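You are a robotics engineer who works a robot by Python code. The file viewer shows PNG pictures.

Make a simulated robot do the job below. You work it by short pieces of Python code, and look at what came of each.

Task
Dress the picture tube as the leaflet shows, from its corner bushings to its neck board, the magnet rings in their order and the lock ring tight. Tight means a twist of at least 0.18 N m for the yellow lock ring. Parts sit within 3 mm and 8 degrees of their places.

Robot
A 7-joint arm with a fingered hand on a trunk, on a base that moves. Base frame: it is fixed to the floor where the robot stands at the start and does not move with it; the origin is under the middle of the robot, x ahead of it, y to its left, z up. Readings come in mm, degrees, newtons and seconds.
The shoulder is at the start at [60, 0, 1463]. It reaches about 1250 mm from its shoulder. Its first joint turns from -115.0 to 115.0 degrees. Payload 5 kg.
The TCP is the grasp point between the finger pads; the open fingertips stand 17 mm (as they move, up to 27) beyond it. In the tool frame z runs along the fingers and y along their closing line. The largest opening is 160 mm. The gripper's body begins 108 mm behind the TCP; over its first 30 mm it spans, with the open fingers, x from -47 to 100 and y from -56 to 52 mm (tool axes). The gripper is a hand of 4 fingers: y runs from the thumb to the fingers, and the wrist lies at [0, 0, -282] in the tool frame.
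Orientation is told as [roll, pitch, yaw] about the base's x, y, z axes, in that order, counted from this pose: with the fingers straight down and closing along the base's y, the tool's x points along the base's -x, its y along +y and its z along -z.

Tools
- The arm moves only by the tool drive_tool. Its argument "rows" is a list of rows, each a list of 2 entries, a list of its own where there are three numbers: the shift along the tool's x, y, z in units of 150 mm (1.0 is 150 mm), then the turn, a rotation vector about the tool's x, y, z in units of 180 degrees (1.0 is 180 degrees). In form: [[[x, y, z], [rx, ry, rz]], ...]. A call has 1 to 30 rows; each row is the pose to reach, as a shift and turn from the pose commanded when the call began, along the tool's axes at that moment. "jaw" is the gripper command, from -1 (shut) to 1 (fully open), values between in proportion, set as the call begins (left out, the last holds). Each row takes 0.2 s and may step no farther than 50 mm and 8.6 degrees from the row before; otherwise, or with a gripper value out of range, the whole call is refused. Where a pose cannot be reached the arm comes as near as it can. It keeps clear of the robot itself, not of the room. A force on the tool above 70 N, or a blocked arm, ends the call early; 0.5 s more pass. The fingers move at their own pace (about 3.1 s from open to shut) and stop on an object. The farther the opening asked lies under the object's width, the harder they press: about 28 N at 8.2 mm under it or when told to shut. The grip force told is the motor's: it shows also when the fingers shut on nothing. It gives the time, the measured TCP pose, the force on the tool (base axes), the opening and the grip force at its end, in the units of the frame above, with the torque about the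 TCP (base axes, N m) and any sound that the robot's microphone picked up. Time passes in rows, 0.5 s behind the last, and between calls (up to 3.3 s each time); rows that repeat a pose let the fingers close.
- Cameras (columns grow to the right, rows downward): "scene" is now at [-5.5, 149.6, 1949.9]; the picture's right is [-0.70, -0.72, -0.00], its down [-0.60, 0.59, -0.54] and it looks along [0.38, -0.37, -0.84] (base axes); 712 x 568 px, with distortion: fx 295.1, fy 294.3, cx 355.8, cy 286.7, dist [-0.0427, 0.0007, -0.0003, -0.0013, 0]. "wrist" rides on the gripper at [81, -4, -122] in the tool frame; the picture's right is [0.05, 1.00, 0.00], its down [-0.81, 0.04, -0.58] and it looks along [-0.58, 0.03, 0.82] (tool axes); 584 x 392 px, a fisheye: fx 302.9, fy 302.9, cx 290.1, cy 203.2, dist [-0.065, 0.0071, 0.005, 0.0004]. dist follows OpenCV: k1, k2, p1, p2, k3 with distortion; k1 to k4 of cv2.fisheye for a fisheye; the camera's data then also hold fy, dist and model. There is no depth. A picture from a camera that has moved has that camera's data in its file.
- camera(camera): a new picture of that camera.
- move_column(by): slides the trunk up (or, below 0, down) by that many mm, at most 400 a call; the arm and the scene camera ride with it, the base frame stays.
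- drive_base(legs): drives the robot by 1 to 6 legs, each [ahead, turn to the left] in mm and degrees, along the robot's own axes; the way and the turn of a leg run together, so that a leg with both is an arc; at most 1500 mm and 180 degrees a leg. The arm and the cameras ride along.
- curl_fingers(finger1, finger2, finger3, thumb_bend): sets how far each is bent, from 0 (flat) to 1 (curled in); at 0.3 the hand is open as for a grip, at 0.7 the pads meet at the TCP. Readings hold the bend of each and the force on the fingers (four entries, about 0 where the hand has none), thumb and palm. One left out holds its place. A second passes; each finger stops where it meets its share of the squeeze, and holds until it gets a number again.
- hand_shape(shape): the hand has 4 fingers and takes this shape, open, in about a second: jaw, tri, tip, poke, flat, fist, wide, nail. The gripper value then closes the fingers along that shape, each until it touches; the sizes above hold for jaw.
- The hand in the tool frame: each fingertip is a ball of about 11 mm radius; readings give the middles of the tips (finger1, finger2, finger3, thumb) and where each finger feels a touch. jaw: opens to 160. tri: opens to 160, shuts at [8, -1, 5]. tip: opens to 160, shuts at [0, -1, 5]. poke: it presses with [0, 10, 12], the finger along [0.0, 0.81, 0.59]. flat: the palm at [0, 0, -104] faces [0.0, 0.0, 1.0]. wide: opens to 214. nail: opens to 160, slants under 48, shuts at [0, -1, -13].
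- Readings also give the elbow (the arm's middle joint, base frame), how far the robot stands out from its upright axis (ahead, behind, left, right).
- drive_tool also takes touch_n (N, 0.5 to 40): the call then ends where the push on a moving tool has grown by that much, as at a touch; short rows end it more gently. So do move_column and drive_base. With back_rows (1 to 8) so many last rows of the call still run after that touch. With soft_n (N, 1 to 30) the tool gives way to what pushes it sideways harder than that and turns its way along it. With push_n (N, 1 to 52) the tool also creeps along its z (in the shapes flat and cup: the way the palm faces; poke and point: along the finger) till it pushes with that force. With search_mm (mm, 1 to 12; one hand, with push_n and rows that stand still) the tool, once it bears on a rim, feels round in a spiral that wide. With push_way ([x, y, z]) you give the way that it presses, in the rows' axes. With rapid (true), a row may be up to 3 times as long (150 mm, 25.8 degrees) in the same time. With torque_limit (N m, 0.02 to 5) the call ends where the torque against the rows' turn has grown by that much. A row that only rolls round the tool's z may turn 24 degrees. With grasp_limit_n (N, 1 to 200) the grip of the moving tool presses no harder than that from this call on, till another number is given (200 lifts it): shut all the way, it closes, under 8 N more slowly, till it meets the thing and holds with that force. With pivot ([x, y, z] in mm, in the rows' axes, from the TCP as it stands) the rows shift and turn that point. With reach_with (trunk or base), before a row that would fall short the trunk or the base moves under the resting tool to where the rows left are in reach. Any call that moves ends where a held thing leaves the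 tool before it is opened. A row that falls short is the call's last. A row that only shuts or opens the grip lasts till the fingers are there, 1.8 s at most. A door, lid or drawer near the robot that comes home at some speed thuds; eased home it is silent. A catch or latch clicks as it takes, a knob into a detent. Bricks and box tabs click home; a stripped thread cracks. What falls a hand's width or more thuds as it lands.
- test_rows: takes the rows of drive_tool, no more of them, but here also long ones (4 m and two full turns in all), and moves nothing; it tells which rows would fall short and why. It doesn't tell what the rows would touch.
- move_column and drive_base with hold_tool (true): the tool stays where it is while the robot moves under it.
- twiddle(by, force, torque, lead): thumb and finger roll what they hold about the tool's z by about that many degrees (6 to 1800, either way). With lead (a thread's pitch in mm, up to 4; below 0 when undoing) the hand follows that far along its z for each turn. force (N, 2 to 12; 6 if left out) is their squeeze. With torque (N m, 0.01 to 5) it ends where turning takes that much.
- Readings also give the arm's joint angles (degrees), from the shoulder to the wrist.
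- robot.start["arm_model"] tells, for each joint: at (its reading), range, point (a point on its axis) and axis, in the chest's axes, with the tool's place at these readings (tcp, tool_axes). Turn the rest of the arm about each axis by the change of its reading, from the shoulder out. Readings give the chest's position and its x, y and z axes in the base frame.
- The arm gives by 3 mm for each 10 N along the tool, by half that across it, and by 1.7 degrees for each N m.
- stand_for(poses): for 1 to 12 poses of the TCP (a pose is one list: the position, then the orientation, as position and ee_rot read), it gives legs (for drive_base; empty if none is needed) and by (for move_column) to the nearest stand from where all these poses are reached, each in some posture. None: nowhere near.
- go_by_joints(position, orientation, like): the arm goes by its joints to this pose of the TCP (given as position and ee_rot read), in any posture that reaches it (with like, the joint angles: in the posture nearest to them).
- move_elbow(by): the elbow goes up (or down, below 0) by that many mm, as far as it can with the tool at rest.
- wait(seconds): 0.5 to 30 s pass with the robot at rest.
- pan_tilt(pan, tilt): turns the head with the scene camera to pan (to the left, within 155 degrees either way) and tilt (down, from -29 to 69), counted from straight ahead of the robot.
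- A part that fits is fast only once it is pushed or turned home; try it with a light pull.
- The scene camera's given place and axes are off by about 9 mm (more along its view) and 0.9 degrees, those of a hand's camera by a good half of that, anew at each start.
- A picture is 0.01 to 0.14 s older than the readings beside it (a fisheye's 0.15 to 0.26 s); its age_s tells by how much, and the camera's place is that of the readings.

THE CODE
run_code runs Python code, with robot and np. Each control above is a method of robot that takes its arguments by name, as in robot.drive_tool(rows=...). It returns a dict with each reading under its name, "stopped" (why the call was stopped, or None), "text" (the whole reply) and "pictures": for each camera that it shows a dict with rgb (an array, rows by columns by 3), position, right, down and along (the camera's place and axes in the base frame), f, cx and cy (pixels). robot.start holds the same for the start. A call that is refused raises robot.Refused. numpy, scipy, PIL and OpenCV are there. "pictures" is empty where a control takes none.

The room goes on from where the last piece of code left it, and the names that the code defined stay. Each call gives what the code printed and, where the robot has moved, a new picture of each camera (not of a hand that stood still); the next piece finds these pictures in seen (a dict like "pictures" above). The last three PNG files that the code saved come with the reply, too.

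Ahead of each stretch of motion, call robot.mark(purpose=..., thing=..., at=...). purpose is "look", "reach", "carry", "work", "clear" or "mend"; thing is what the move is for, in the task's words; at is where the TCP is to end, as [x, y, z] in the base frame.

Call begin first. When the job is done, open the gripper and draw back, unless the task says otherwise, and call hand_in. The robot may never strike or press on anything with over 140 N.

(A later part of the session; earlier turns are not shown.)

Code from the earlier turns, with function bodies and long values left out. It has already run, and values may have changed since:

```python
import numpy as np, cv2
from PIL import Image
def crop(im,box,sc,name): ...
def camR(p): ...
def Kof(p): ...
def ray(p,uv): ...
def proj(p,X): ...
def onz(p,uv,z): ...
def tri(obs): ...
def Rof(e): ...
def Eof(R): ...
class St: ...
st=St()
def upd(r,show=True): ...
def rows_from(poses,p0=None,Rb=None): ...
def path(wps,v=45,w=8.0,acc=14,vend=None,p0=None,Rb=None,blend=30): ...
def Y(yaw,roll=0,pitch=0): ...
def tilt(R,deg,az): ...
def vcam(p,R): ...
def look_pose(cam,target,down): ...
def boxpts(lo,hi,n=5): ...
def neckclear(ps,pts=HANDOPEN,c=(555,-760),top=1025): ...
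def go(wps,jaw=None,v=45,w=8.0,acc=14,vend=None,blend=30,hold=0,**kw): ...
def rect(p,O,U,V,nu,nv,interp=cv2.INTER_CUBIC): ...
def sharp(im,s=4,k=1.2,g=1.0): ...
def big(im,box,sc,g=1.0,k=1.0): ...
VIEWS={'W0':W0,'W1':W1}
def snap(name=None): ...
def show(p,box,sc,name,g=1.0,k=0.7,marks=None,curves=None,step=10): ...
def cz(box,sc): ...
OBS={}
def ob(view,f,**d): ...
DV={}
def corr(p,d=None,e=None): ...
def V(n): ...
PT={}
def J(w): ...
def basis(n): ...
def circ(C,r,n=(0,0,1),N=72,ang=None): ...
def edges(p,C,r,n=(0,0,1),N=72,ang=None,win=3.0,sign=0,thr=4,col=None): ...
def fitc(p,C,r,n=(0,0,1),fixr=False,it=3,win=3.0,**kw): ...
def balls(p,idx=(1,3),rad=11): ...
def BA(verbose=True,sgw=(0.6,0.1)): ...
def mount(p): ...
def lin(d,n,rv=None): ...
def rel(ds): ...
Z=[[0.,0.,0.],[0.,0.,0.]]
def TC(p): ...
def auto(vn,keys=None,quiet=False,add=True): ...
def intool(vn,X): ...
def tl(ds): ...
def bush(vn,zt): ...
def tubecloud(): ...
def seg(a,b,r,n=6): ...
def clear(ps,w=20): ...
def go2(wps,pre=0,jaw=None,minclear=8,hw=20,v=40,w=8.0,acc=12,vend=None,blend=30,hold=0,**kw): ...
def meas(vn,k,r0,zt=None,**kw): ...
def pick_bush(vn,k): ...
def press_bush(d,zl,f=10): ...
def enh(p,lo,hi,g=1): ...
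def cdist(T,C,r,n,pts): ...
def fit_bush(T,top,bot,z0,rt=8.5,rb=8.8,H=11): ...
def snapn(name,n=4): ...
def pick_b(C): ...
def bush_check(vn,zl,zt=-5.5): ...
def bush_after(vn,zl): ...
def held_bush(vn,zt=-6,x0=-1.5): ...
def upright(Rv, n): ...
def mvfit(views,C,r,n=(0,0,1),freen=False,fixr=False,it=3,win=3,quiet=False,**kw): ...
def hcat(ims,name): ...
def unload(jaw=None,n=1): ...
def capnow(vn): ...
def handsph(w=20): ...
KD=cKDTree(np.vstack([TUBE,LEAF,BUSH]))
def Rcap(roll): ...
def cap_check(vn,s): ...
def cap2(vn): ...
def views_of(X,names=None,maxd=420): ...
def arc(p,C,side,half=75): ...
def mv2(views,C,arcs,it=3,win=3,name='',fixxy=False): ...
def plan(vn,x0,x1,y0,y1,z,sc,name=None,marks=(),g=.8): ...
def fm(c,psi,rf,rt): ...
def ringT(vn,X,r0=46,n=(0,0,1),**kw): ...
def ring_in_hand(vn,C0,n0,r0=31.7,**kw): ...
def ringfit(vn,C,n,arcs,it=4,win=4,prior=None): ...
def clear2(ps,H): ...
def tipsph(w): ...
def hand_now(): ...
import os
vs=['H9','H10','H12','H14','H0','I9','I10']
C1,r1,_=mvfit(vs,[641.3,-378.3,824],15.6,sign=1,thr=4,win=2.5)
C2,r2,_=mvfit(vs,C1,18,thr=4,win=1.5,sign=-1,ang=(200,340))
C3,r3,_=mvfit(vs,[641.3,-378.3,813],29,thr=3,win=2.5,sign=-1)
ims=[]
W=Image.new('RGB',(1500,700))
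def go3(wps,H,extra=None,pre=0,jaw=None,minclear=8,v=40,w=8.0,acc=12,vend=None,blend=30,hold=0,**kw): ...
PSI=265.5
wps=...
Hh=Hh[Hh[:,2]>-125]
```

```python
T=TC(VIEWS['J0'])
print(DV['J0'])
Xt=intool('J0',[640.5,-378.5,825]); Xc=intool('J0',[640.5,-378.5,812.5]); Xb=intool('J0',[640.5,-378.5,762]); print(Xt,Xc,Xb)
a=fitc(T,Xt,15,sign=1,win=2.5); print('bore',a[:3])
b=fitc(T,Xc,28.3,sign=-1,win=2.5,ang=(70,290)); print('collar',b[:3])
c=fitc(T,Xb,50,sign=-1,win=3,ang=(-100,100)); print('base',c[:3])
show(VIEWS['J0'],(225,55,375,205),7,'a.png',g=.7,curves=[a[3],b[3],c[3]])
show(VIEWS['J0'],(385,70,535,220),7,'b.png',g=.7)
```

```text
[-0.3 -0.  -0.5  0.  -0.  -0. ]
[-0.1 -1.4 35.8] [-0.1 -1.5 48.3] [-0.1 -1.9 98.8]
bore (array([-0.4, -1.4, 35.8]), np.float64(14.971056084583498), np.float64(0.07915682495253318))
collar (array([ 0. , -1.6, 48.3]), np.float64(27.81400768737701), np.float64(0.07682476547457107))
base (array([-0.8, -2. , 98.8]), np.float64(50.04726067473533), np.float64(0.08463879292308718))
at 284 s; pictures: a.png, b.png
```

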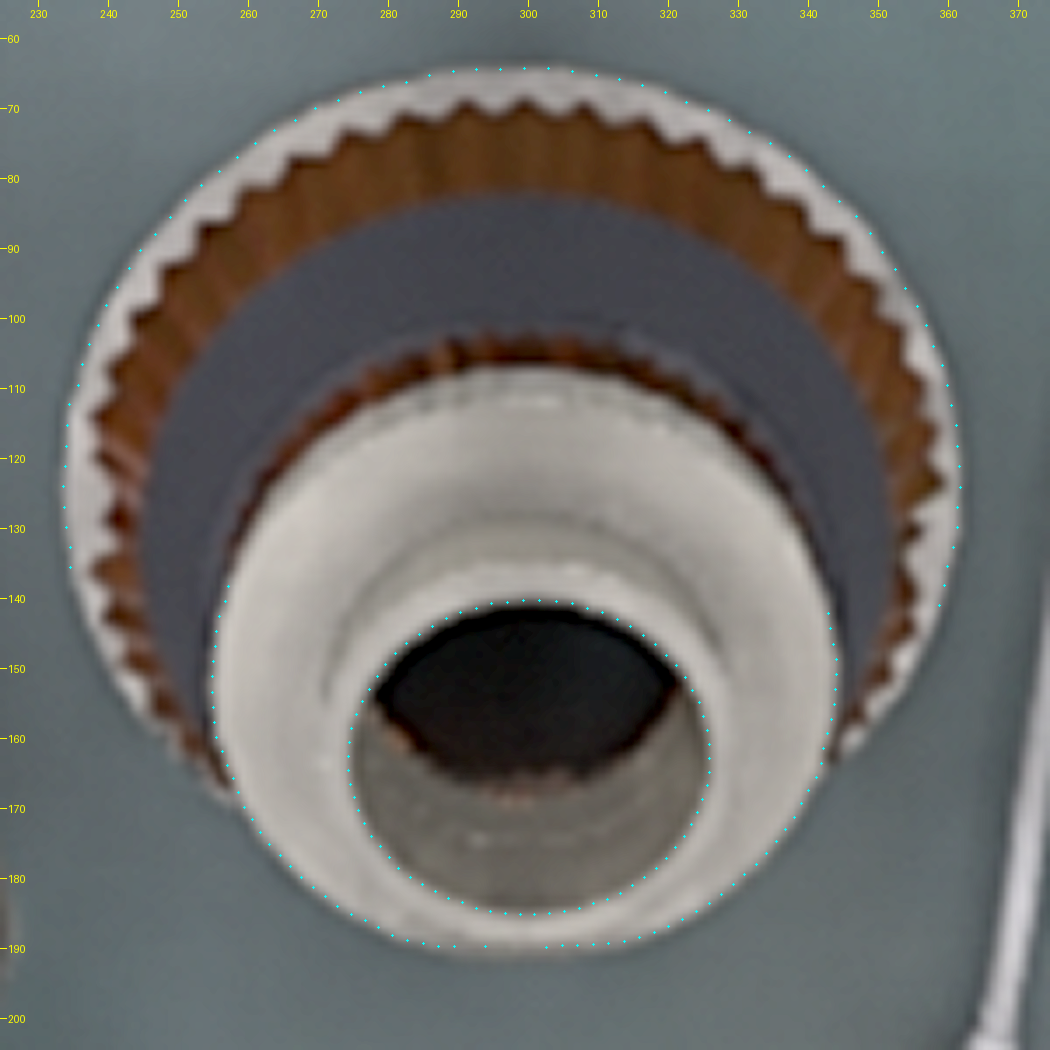

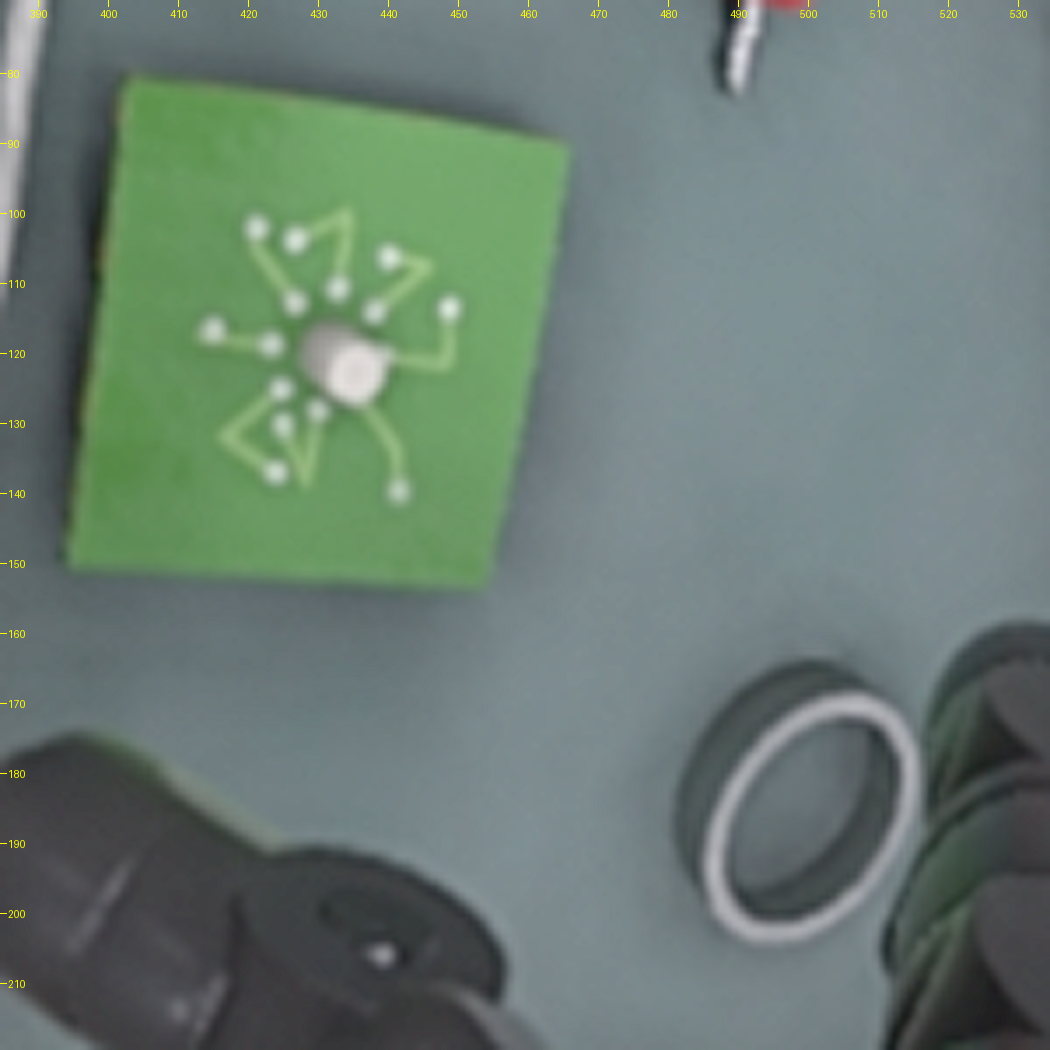

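```python
tp=st.p+st.R@np.array([-0.2,-0.6,48.0])
r=upd(robot.drive_tool(rows=rows_from(path([(tp,Y(PSI))],v=18,acc=9,vend=3))))
p=snapn('J1'); auto('J1',quiet=True); BA(False); T=TC(p)
Xt=intool('J1',[640.5,-378.5,825]); Xc=intool('J1',[640.5,-378.5,812.5]); print(Xt,Xc)
a=fitc(T,Xt,15,sign=1,win=2.5); print('bore',a[:3])
b=fitc(T,Xc,28,sign=-1,win=2.5,ang=(70,290)); print('collar',b[:3])
show(p,(190,70,420,290),4,'a.png',g=.7,curves=[a[3],b[3]])
```

```text
t 285.4 p [641.7, -380.0, 813.2] e [-0.2, 0.0, -94.7] F [0.7, 0.1, 0.2] T [-0.01, 0.02, 0.02] w 78.5 g 0.1 stop None
[ 0.9 -0.4 -9.3] [ 0.9 -0.4  3.2]
bore (array([ 0.9, -0.3, -9.3]), np.float64(14.875247046810756), np.float64(0.10222056280511449))
collar (array([ 1.1, -0.4,  3.2]), np.float64(27.56308339670211), np.float64(0.10052527803713573))
at 285 s; pictures: scene, wrist, a.png
```

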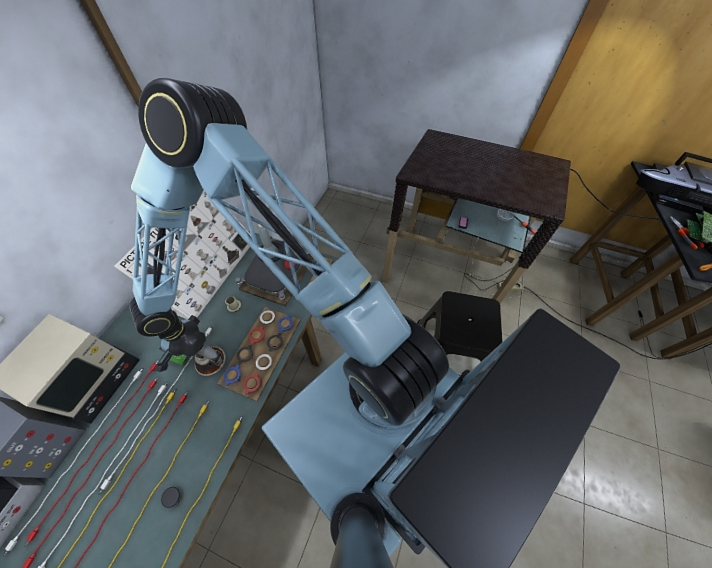

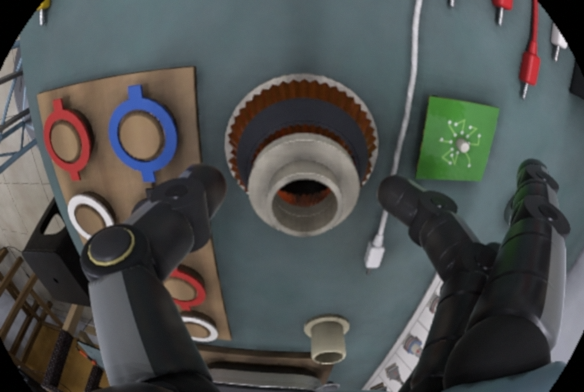

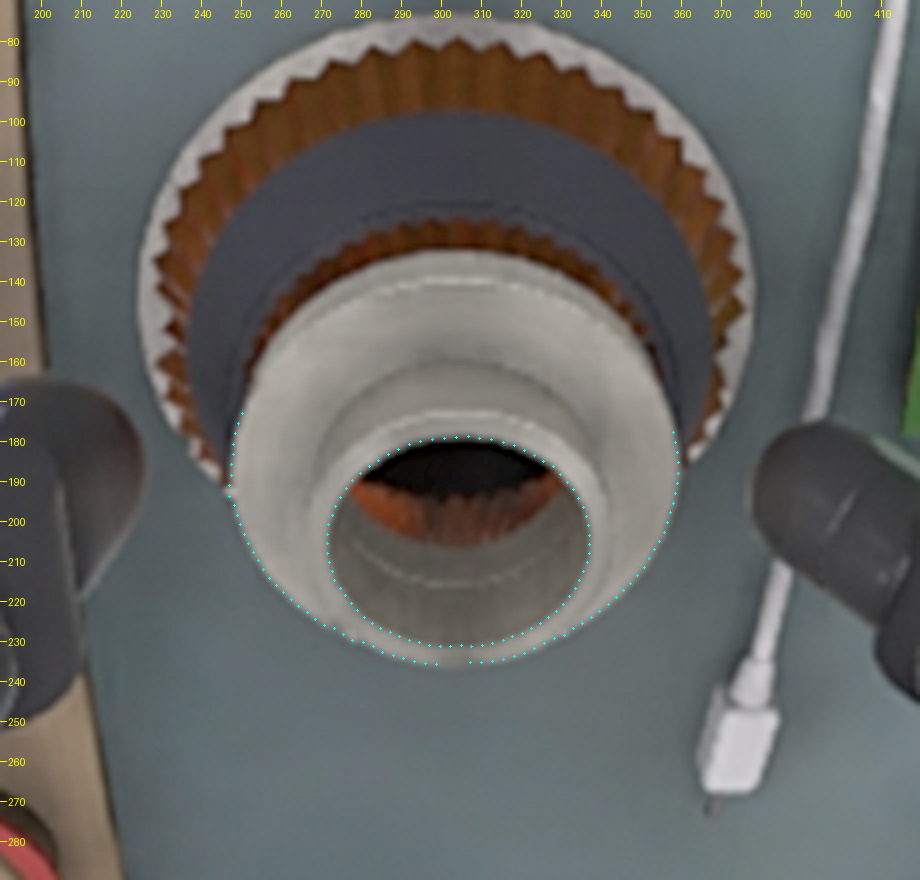

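```python
r=upd(robot.drive_tool(rows=tl([[0.8,0,3.0]])))
r=upd(robot.drive_tool(rows=[Z]*7,jaw=-1,grasp_limit_n=20)); print(r['fingertips'],r['finger forces'])
robot.mark(purpose='carry',thing='yoke',at=[572,-774,941])
r=upd(robot.drive_tool(rows=rel([[0,0,2],[0,0,7],[0,0,15]]+[[0,0,15]]*2))); print(r['fingertips'],r['finger forces'],[l for l in r['text'].split('\n') if 'mean' in l])
p=snapn('J2'); T=TC(p)
a=fitc(T,[0,-1,-12.3],15,sign=1,win=4); print('bore',a[:3])
b=fitc(T,[0,-1,0.2],28,sign=-1,win=3,ang=(110,250)); print('collar',b[:3])
c=fitc(T,[0,-1,50.7],50,sign=-1,win=4,ang=(-100,100)); print('base',c[:3])
show(p,(190,60,420,290),4,'a.png',g=.7,curves=[a[3],b[3],c[3]])
```

```text
t 286.1 p [640.6, -378.0, 811.2] e [-0.2, 0.0, -94.6] F [0.2, -0.6, 0.7] T [0.0, -0.01, 0.01] w 78.5 g 0.0 stop None
t 288.8 p [641.4, -378.4, 810.8] e [-0.3, 0.0, -94.6] F [1.2, 0.0, 0.8] T [-0.01, 0.05, 0.02] w 46.3 g 19.5 stop None
[[29.3, 101.9, 1.9], [-0.4, 33.4, -11.9], [-30.1, 101.8, 2.1], [-0.5, -37.6, -13.0]] [0.1, 16.7, 0.1, 0.0, 15.3, 0.0]
t 290.0 p [641.3, -378.0, 827.2] e [-0.2, 0.0, -94.6] F [0.5, 0.9, -3.6] T [0.01, -0.03, 0.01] w 45.0 g 19.6 stop None
[[29.8, 94.6, 3.3], [0.0, 32.8, -11.1], [-30.1, 93.7, 4.4], [0.2, -37.0, -12.4]] [0.0, 15.7, 0.1, 0.0, 15.7, 0.0] ['mean force: [-0.33, 0.12, -1.62]']
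bore (array([ -1.6,  -1.6, -12.3]), np.float64(15.109065911190255), np.float64(0.06589456494163315))
collar (array([-3.4, -1.6,  0.2]), np.float64(26.70685438303929), np.float64(0.23592345538498805))
base (array([-2.3, -1.4, 50.7]), np.float64(50.20360866182022), np.float64(0.14529783078836545))
at 290 s; pictures: scene, wrist, a.png
```

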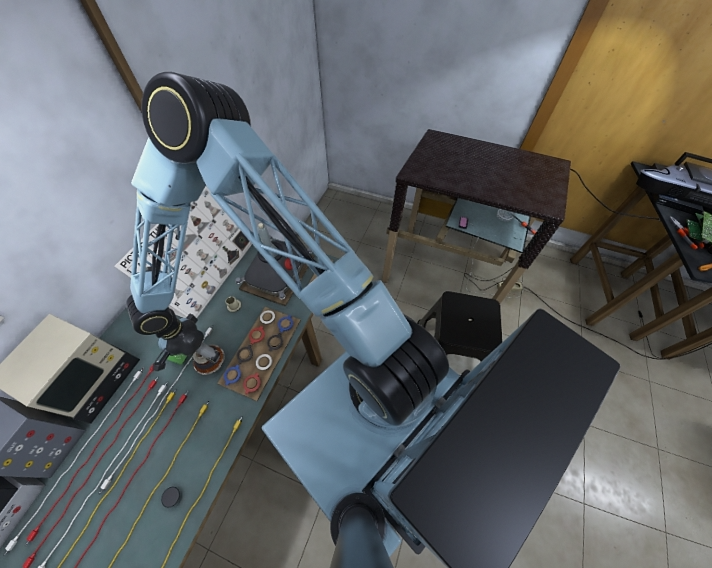

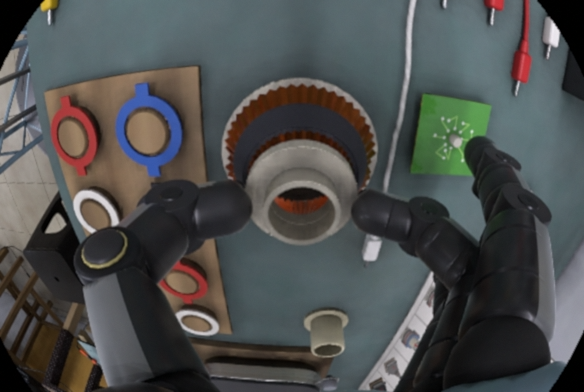

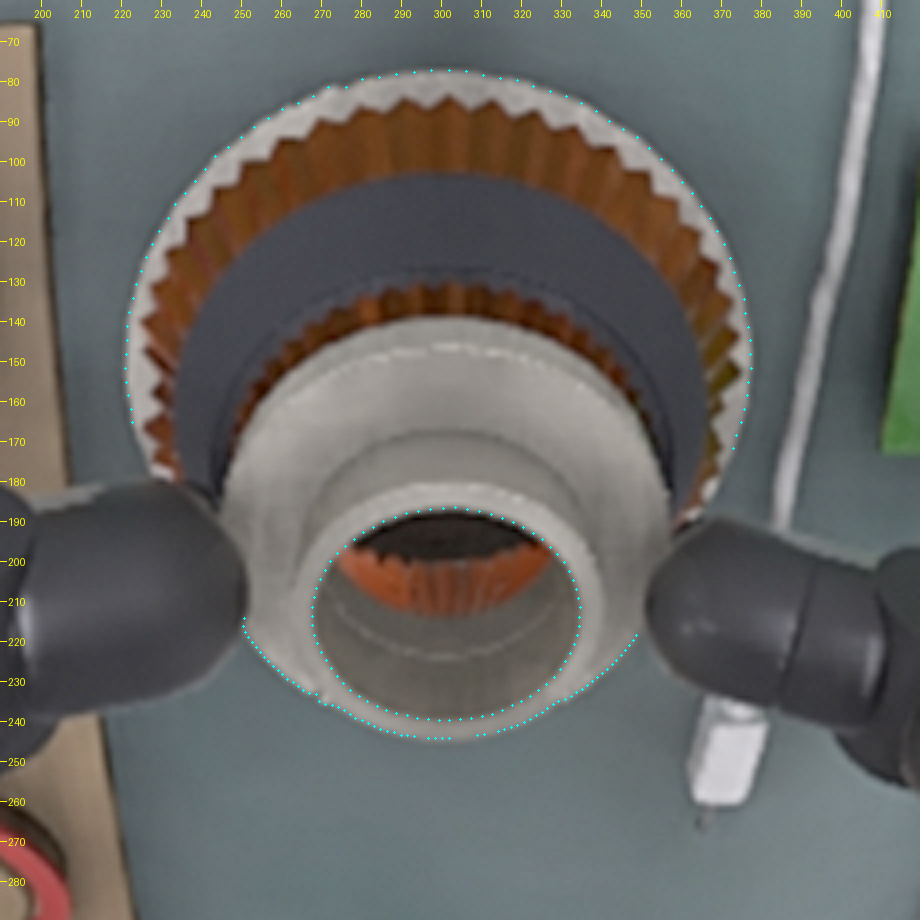

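```python
robot.mark(purpose='mend',thing='yoke',at=[641,-378.5,811])
r=upd(robot.drive_tool(rows=rel([[0,0,-6],[0,0,-11],[0,0,-14],[0,0,-15.5]])))
r=upd(robot.hand_shape(shape='tip')); print(r['fingertips'])
p=snapn('J3'); T=TC(p)
a=fitc(T,[0,-1,-12.3],15,sign=1,win=4); print('bore',a[:3])
c=fitc(T,[0,-1,50.7],50,sign=-1,win=4,ang=(-100,100)); print('base',c[:3])
```

```text
t 290.9 p [640.7, -378.8, 813.0] e [-0.1, 0.0, -94.7] F [1.1, -1.6, 3.5] T [0.0, 0.02, -0.02] w 45.1 g 20.0 stop None
t 291.8 p [639.6, -379.2, 811.9] e [-0.1, 0.0, -94.6] F [-0.2, -0.2, 0.6] T [0.01, -0.01, -0.01] w 159.7 g 0.0 stop None
[[29.9, 122.5, -12.5], [-0.1, 89.0, 6.5], [-30.3, 122.9, -12.9], [0.1, -87.1, 5.5]]
bore (array([ -3.5,  -1.7, -12.3]), np.float64(15.376967399176996), np.float64(0.11923290400115505))
base (array([-3.3, -1.6, 50.7]), np.float64(50.832260384547894), np.float64(0.08534764446226717))
at 292 s; pictures: scene, wrist
```

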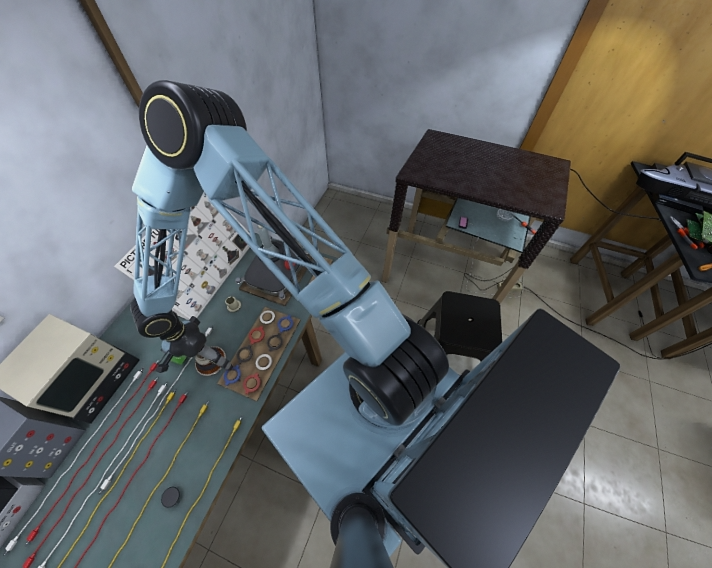

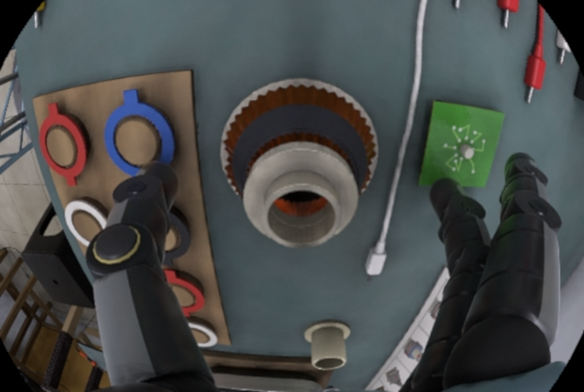

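```python
r=upd(robot.drive_tool(rows=tl([[-1.4,-0.6,-1.0]]*13),jaw=-1,grasp_limit_n=24)); print(r['fingertips'],r['finger forces'])
robot.mark(purpose='carry',thing='yoke',at=[572,-774,941])
r=upd(robot.drive_tool(rows=rel([[0,0,2],[0,0,7],[0,0,15]]))); print(r['fingertips'],r['finger forces'])
p=snapn('J4'); T=TC(p)
a=fitc(T,[0,-1,-14],15,sign=1,win=4); print('bore',a[:3])
c=fitc(T,[0,-1,49],50,sign=-1,win=4,ang=(-100,100)); print('base',c[:3])
show(p,(190,60,420,290),4,'a.png',g=.7,curves=[a[3],c[3]])
```

```text
t 294.9 p [639.0, -380.5, 811.4] e [-0.2, 0.0, -94.6] F [-0.4, -0.3, -0.5] T [0.03, 0.0, -0.01] w 85.7 g 0.1 stop None
[[29.6, 124.9, -15.2], [0.0, 48.9, 6.0], [-30.4, 124.8, -15.0], [-0.4, -60.3, 3.8]] [0.1, 0.0, 0.1, 0.0, 0.1, 0.0]
t 296.1 p [639.9, -380.0, 824.0] e [-0.1, 0.0, -94.6] F [0.0, -0.1, 0.5] T [0.04, -0.01, 0.0] w 57.7 g 0.0 stop None
[[29.6, 124.9, -15.2], [0.2, 36.3, 6.6], [-30.4, 124.8, -15.0], [-0.2, -45.0, 4.3]] [0.0, 0.0, 0.0, 0.0, 0.0, 0.0]
bore (array([  2.1,  -1.6, -14. ]), np.float64(14.133991734130685), np.float64(0.4949998226674346))
base (array([ 5.4, -1.2, 49. ]), np.float64(46.032111883621226), np.float64(0.06881180914714591))
at 296 s; pictures: scene, wrist, a.png
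```

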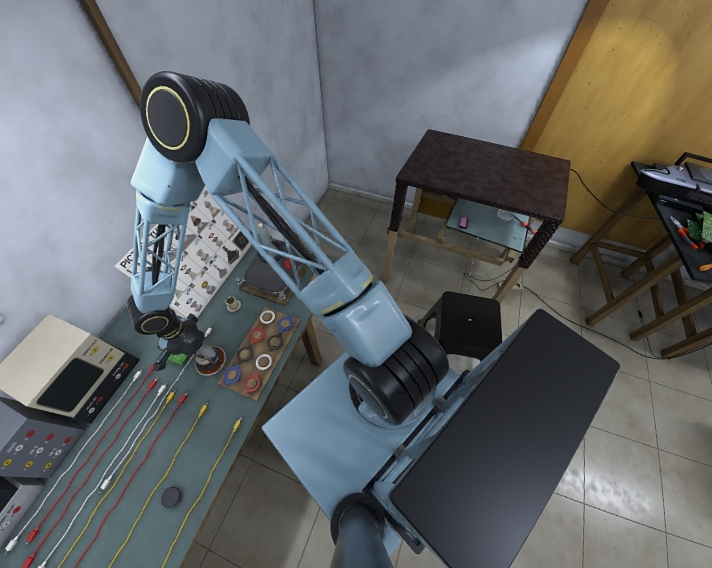

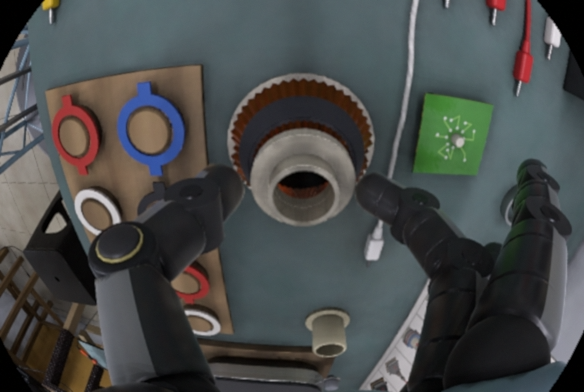

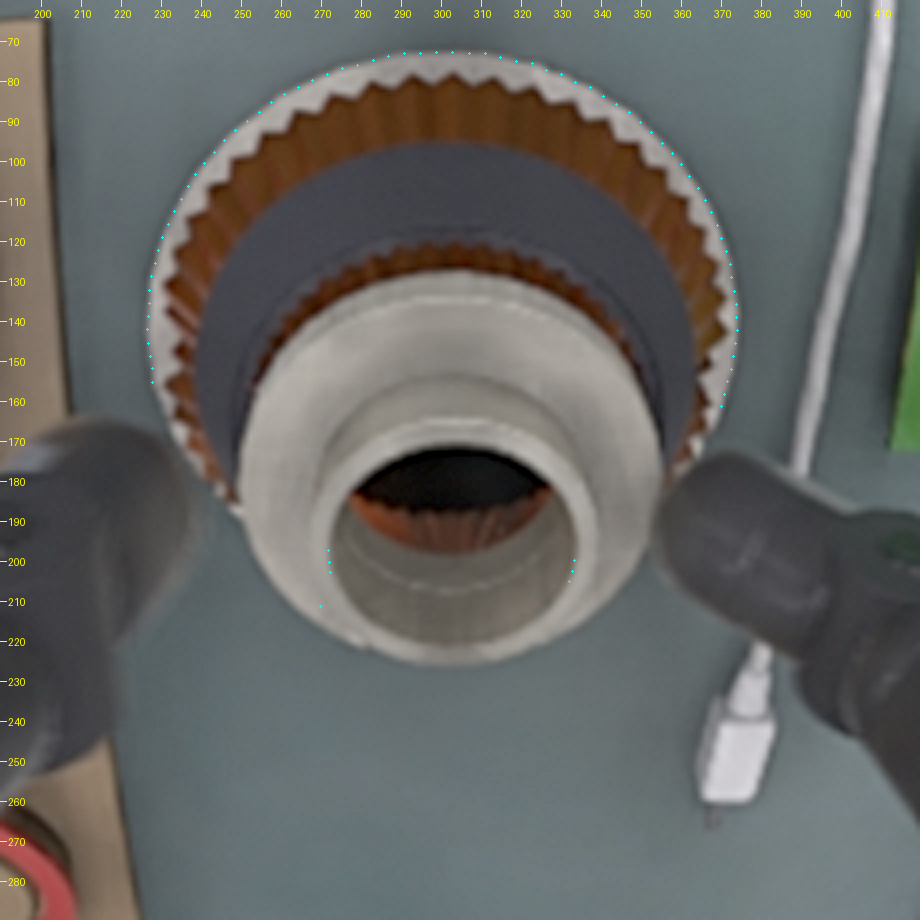

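```python
robot.mark(purpose='mend',thing='yoke',at=[640,-380,811])
r=upd(robot.drive_tool(rows=[Z]*2,jaw=J(70))); print(r['fingertips'],r['finger forces'])
p=snapn('J5'); T=TC(p)
a=fitc(T,[0,-1,-2],15,sign=1,win=4); print('bore',a[:3])
c=fitc(T,[0,-1,61],50,sign=-1,win=4,ang=(-100,100)); print('base',c[:3])
show(p,(190,60,420,290),3,'a.png',g=.7,curves=[a[3],c[3]])
```

```text
t 297.4 p [639.8, -379.8, 824.4] e [-0.2, 0.0, -94.6] F [0.0, -0.3, -0.8] T [0.05, -0.03, 0.04] w 68.7 g 0.1 stop None
[[29.6, 124.9, -15.2], [0.6, 45.9, 6.4], [-30.4, 124.8, -15.0], [0.1, -46.6, 3.5]] [0.1, 0.0, 0.0, 0.0, 0.1, 0.0]
bore (array([ 1.2, -0.8, -2. ]), np.float64(14.617696609760557), np.float64(0.08645367015989525))
base (array([ 0.1, -0.6, 61. ]), np.float64(49.212794132871856), np.float64(0.08735456264091468))
at 297 s; pictures: scene, wrist, a.png
```

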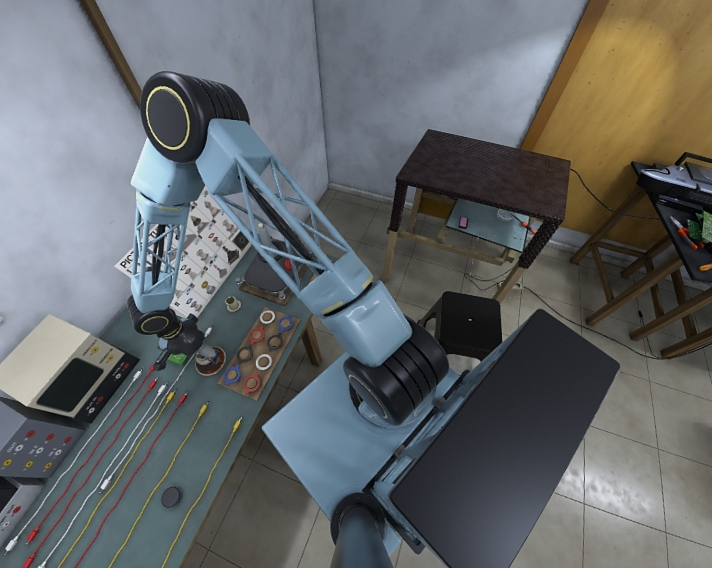

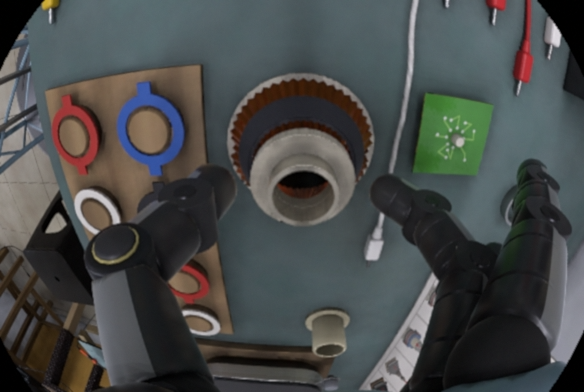

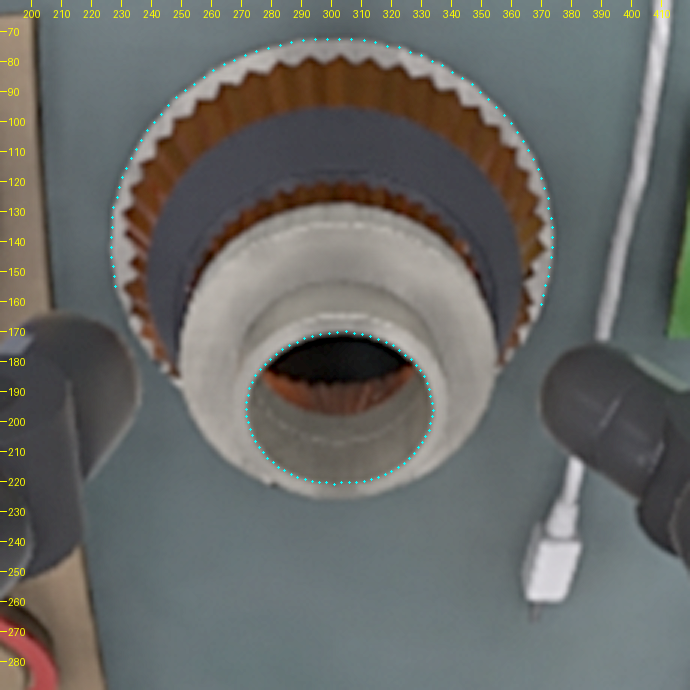

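```python
r=upd(robot.drive_tool(rows=tl([[-0.3,0,6],[-0.5,0,11.5],[-0.5,0,14.2]])))
r=upd(robot.drive_tool(rows=[Z]*7,jaw=-1,grasp_limit_n=24)); print(r['fingertips'],r['finger forces'])
assert r['finger forces'][1]>8
robot.mark(purpose='carry',thing='yoke',at=[572,-774,941])
r=upd(robot.drive_tool(rows=rel([[0,0,2],[0,0,7],[0,0,15]]))); print(r['fingertips'],r['finger forces'])
p=snapn('J6'); T=TC(p)
a=fitc(T,[0,-1,-13],15,sign=1,win=4); print('bore',a[:3])
c=fitc(T,[0,-1,50],50,sign=-1,win=4,ang=(-100,100)); print('base',c[:3])
show(p,(190,60,420,290),4,'a.png',g=.7,curves=[a[3],c[3]])
```

```text
t 298.5 p [639.2, -380.8, 811.1] e [-0.2, 0.0, -94.6] F [-0.2, -0.5, 0.0] T [0.01, -0.01, 0.02] w 69.0 g 0.0 stop None
t 301.4 p [638.8, -380.7, 810.3] e [-0.1, 0.0, -94.6] F [-1.4, -1.2, 0.4] T [0.01, -0.02, -0.04] w 50.0 g 24.1 stop None
[[30.0, 94.4, 5.1], [0.4, 34.8, 6.0], [-30.1, 95.2, 4.4], [-0.3, -38.4, 4.4]] [0.1, 20.9, 0.1, 0.0, 21.2, 0.0]
t 302.6 p [639.1, -380.2, 827.9] e [-0.2, 0.0, -94.6] F [-0.7, 0.0, -2.4] T [0.01, 0.0, -0.03] w 50.0 g 24.3 stop None
[[30.0, 94.4, 5.1], [0.4, 34.8, 6.0], [-30.1, 95.2, 4.4], [-0.3, -38.4, 4.4]] [0.1, 20.9, 0.0, 0.0, 21.1, 0.0]
bore (array([  1. ,  -0.2, -13. ]), np.float64(15.011876811668047), np.float64(0.105304890456412))
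base (array([ 0.8, -0.3, 50. ]), np.float64(50.08112428207592), np.float64(0.09586771476721623))
at 303 s; pictures: scene, wrist, a.png
```

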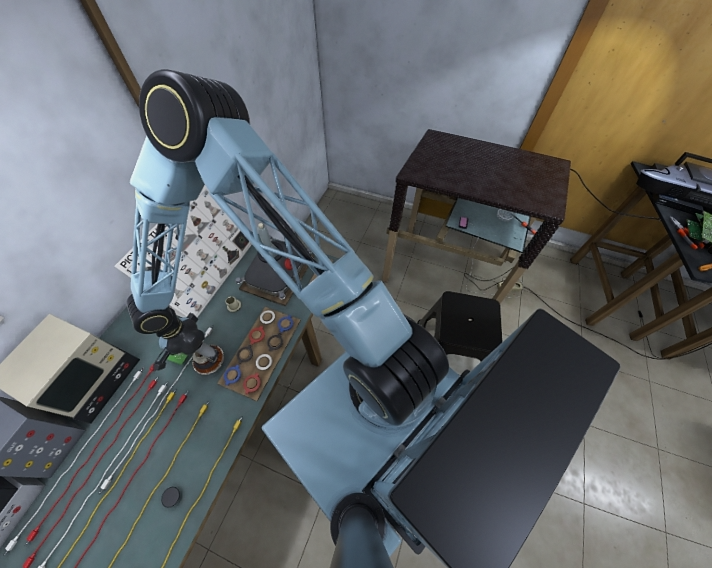

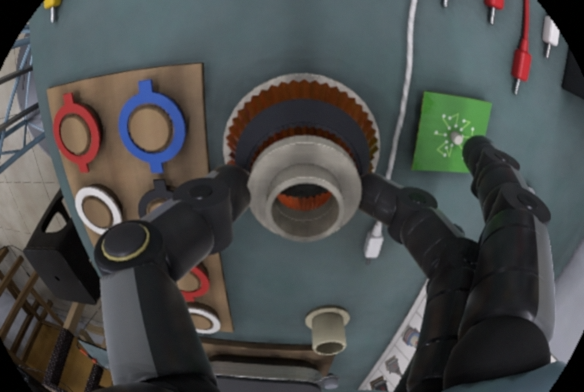

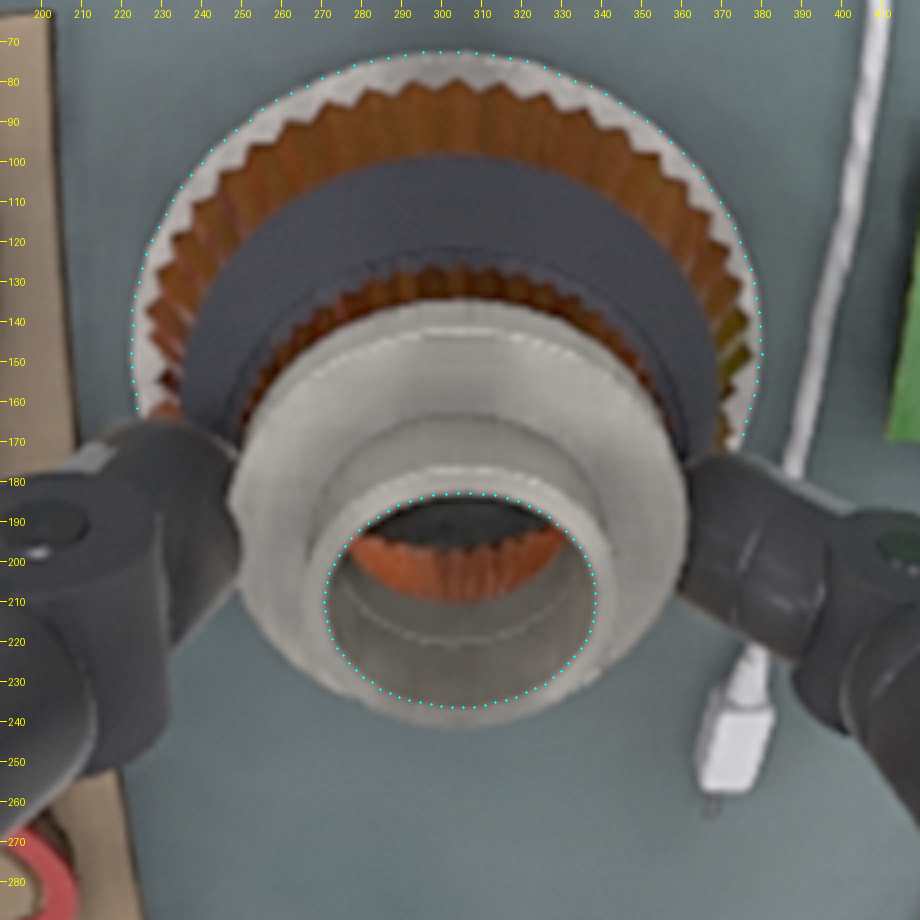

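```python
YK=np.vstack([np.c_[circ([1,0,47],46,N=24),np.full(24,4.)],np.c_[circ([1,0,47],36,N=18),np.full(18,4.)]])
wps=[(np.array([636,-400,900.]),Y(PSI)),(np.array([600,-600,1085.]),Y(PSI)),(np.array([578,-735,1104.]),Y(PSI)),(np.array([572.3,-775.3,1096.]),Y(PSI)),(np.array([572.3,-775.3,1060.]),Y(PSI))]
go3(wps,tipsph(52),YK,v=40,acc=10,vend=6,blend=16)
p=snapn('J7'); auto('J7',quiet=True); BA(False); print(intool('J7',PT['neck']),DV['J7'])
show(p,(190,60,420,290),4,'a.png',g=.7)
```

```text
rows 18 clear (np.float64(32.2), 35, [0.0, 37.0, 6.0, 11.0]) (np.float64(15.1), 35, [37.0, 0.0, 47.0, 4.0])
t 306.7 p [573.7, -777.8, 1059.1] e [-0.2, 0.0, -94.6] F [-0.3, -0.2, -2.2] T [-0.01, 0.0, -0.05] w 49.8 g 23.9 stop None
   j [49.1, 43.1, 57.3, 103.8, -42.8, 58.0, 0.4] ff [0.1, 20.4, 0.1, 0.1, 20.5, 0.0] []
[ 0.3 -1.  40.5] [ 0.2 -0.1 -0.   0.   0.   0. ]
at 307 s; pictures: scene, wrist, a.png
```

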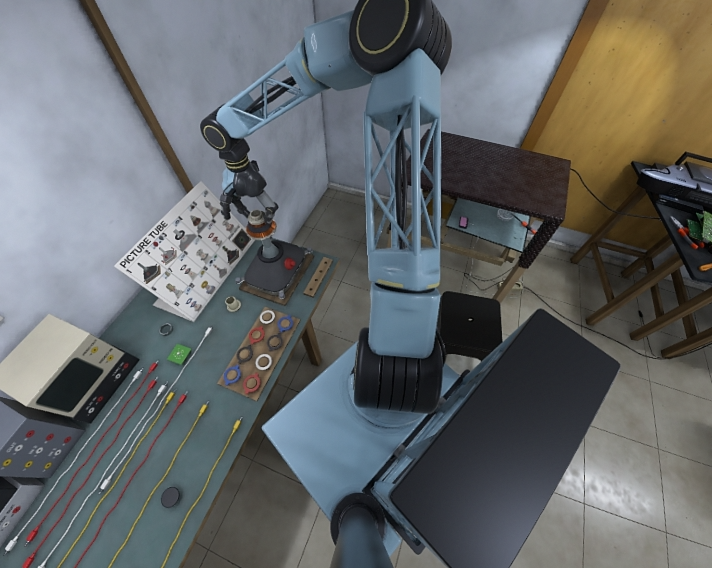

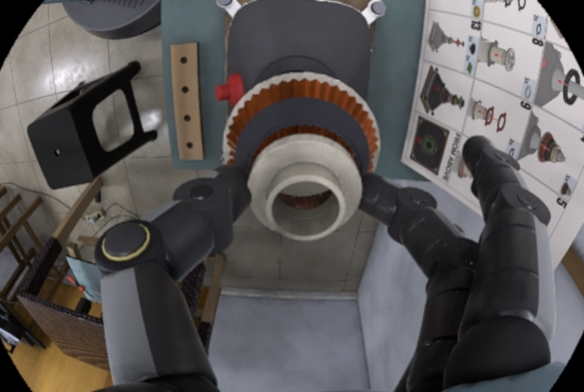

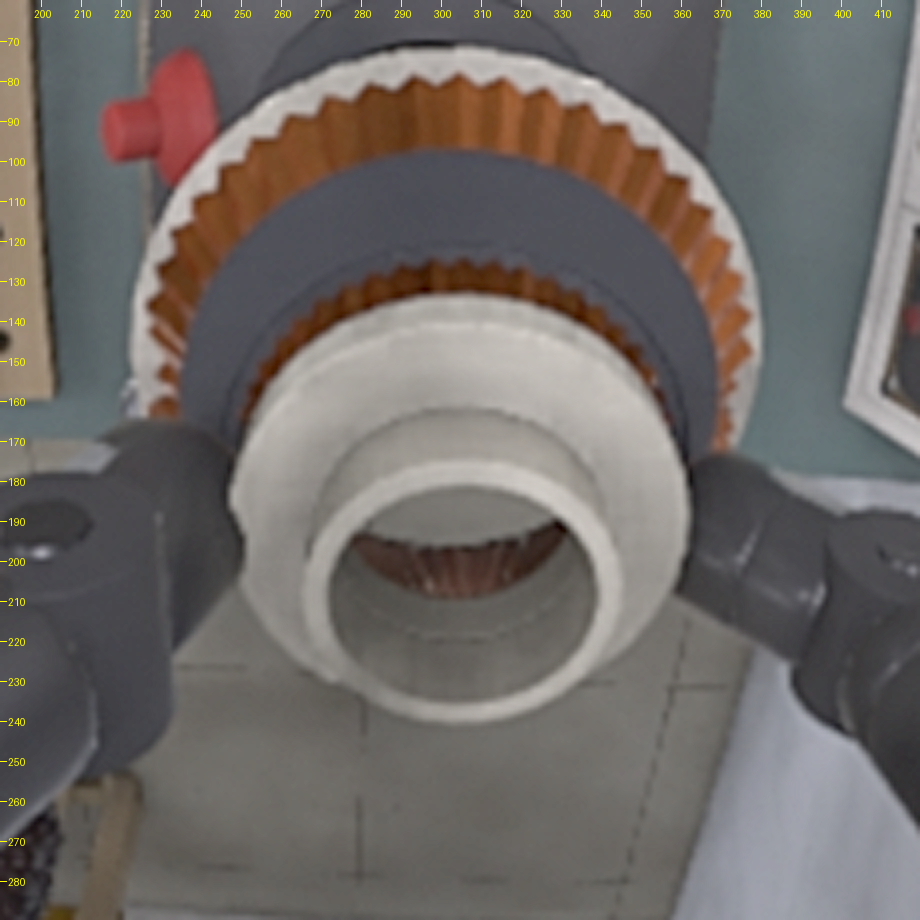

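```python
for v in ('I9','I10','I11','I12','J0','J1','J6','J7'):
    p=VIEWS[v]; print(v,(np.array(p['position'])-p['tR']@[81,-4,-122]-p['tp']).round(1))
T=TC(VIEWS['J7'])
a=fitc(T,[0,-1,-13],15,sign=1,win=4); print('bore',a[:3])
c=fitc(T,[0,-1,50],50,sign=-1,win=4,ang=(-100,100)); print('base',c[:3])
r=robot.camera(camera='wrist'); print(r['text'])
```

```text
I9 [-1.  -0.1 -2. ]
I10 [ 0.5 -1.  -1.6]
I11 [ 0.2  1.3 -2.6]
I12 [ 0.3  0.2 -2.4]
J0 [-0.5  0.2 -1.5]
J1 [-0.6 -1.  -1.5]
J6 [ 0.1  0.5 -2.2]
J7 [ 0.1  1.7 -1.9]
bore (array([  1.8,  -0. , -13. ]), np.float64(15.113470579939081), np.float64(0.037175065338642455))
base (array([ 1.8, -0.3, 50. ]), np.float64(50.03320593050816), np.float64(0.09435094332948069))
taken
at 307 s; pictures: none, as the robot has not moved
```

```python
NECK=np.array([572.3,-774.3,1024.]); OBS.pop('neck',None)
r=upd(robot.drive_tool(rows=rows_from(path([(st.p+[-1,0.5,-33],Y(PSI))],v=10,acc=6,vend=3)),touch_n=4))
p=snapn('J8'); T=TC(p)
a=fitc(T,[1.8,0,-13],15,sign=1,win=2); print('bore',a[:3])
show(p,(255,160,355,250),10,'a.png',g=.7,curves=[a[3],proj(T,circ([1.8,0,st.p[2]-1024],6.3))])
```

```text
t 308.6 p [573.0, -775.8, 1025.9] e [-0.2, 0.0, -94.6] F [-0.8, 0.6, -2.8] T [-0.02, 0.0, 0.03] w 49.8 g 23.7 stop None
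bore (array([  1.9,  -0. , -13. ]), np.float64(15.12731413389896), np.float64(0.029069562179821595))
at 309 s; pictures: scene, wrist, a.png
```

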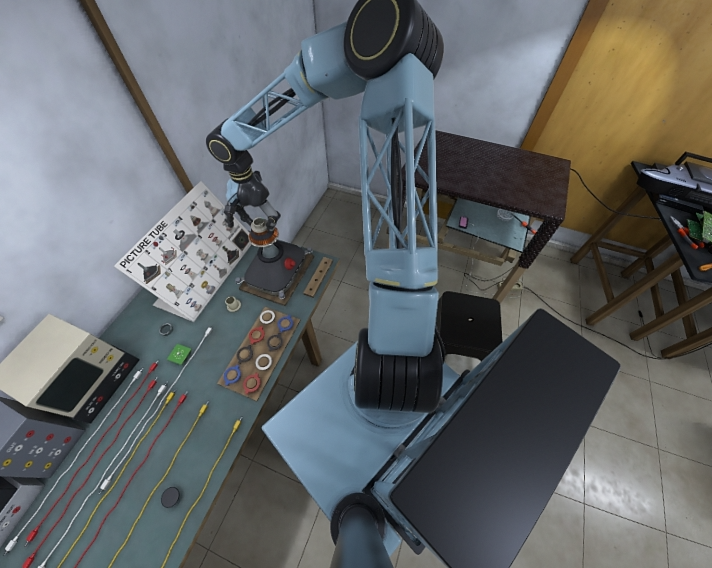

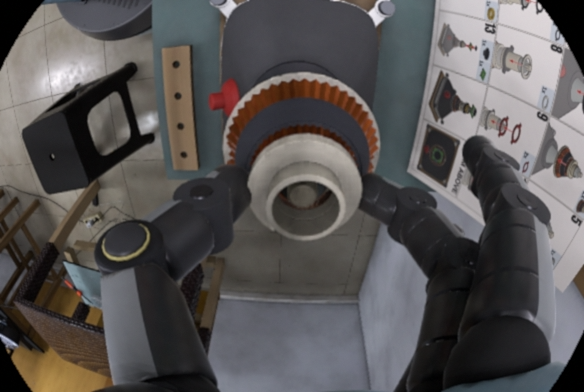

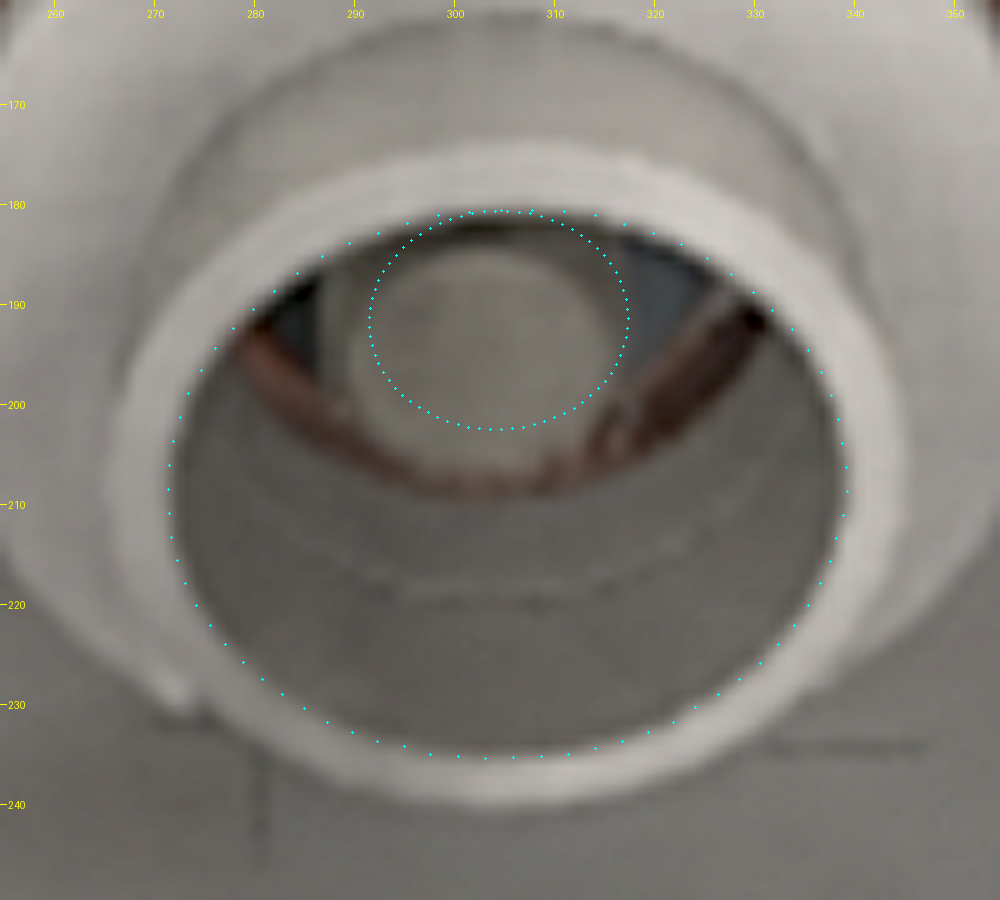

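```python
print(onz(T,(302.3,195.7),1.9))
r=upd(robot.drive_tool(rows=tl([[-1.7,-0.9,2],[-1.7,-0.9,6],[-1.7,-0.9,11],[-1.7,-0.9,16],[-1.7,-0.9,21],[-1.7,-0.9,26],[-1.7,-0.9,30]]),touch_n=5)); print(r['finger forces'],st.R.T@np.array(r['ft_force']))
p=snapn('J9'); T=TC(p)
a=fitc(T,[1.8,0,-13],15,sign=1,win=2); print('bore',a[:3])
c=fitc(T,[0,-1,50],50,sign=-1,win=4,ang=(-100,100)); print('base',c[:3])
show(p,(255,160,355,270),8,'a.png',g=.7,curves=[a[3],proj(T,circ([1.8,0,st.p[2]-1024],6.3))])
```

```text
[-0.5 -0.9  1.9]
t 310.3 p [572.9, -776.8, 996.8] e [-0.2, 0.0, -94.6] F [0.2, -0.1, -2.7] T [0.01, 0.02, 0.04] w 49.7 g 24.1 stop None
[0.0, 20.7, 0.0, 0.1, 20.6, 0.0] [-0.1  0.2  2.7]
bore (array([  1.7,   0. , -13. ]), np.float64(15.47236642414465), np.float64(0.06020260772414332))
base (array([ 1.9, -0.3, 50. ]), np.float64(50.023653973196524), np.float64(0.12248747921607261))
at 310 s; pictures: scene, wrist, a.png
```

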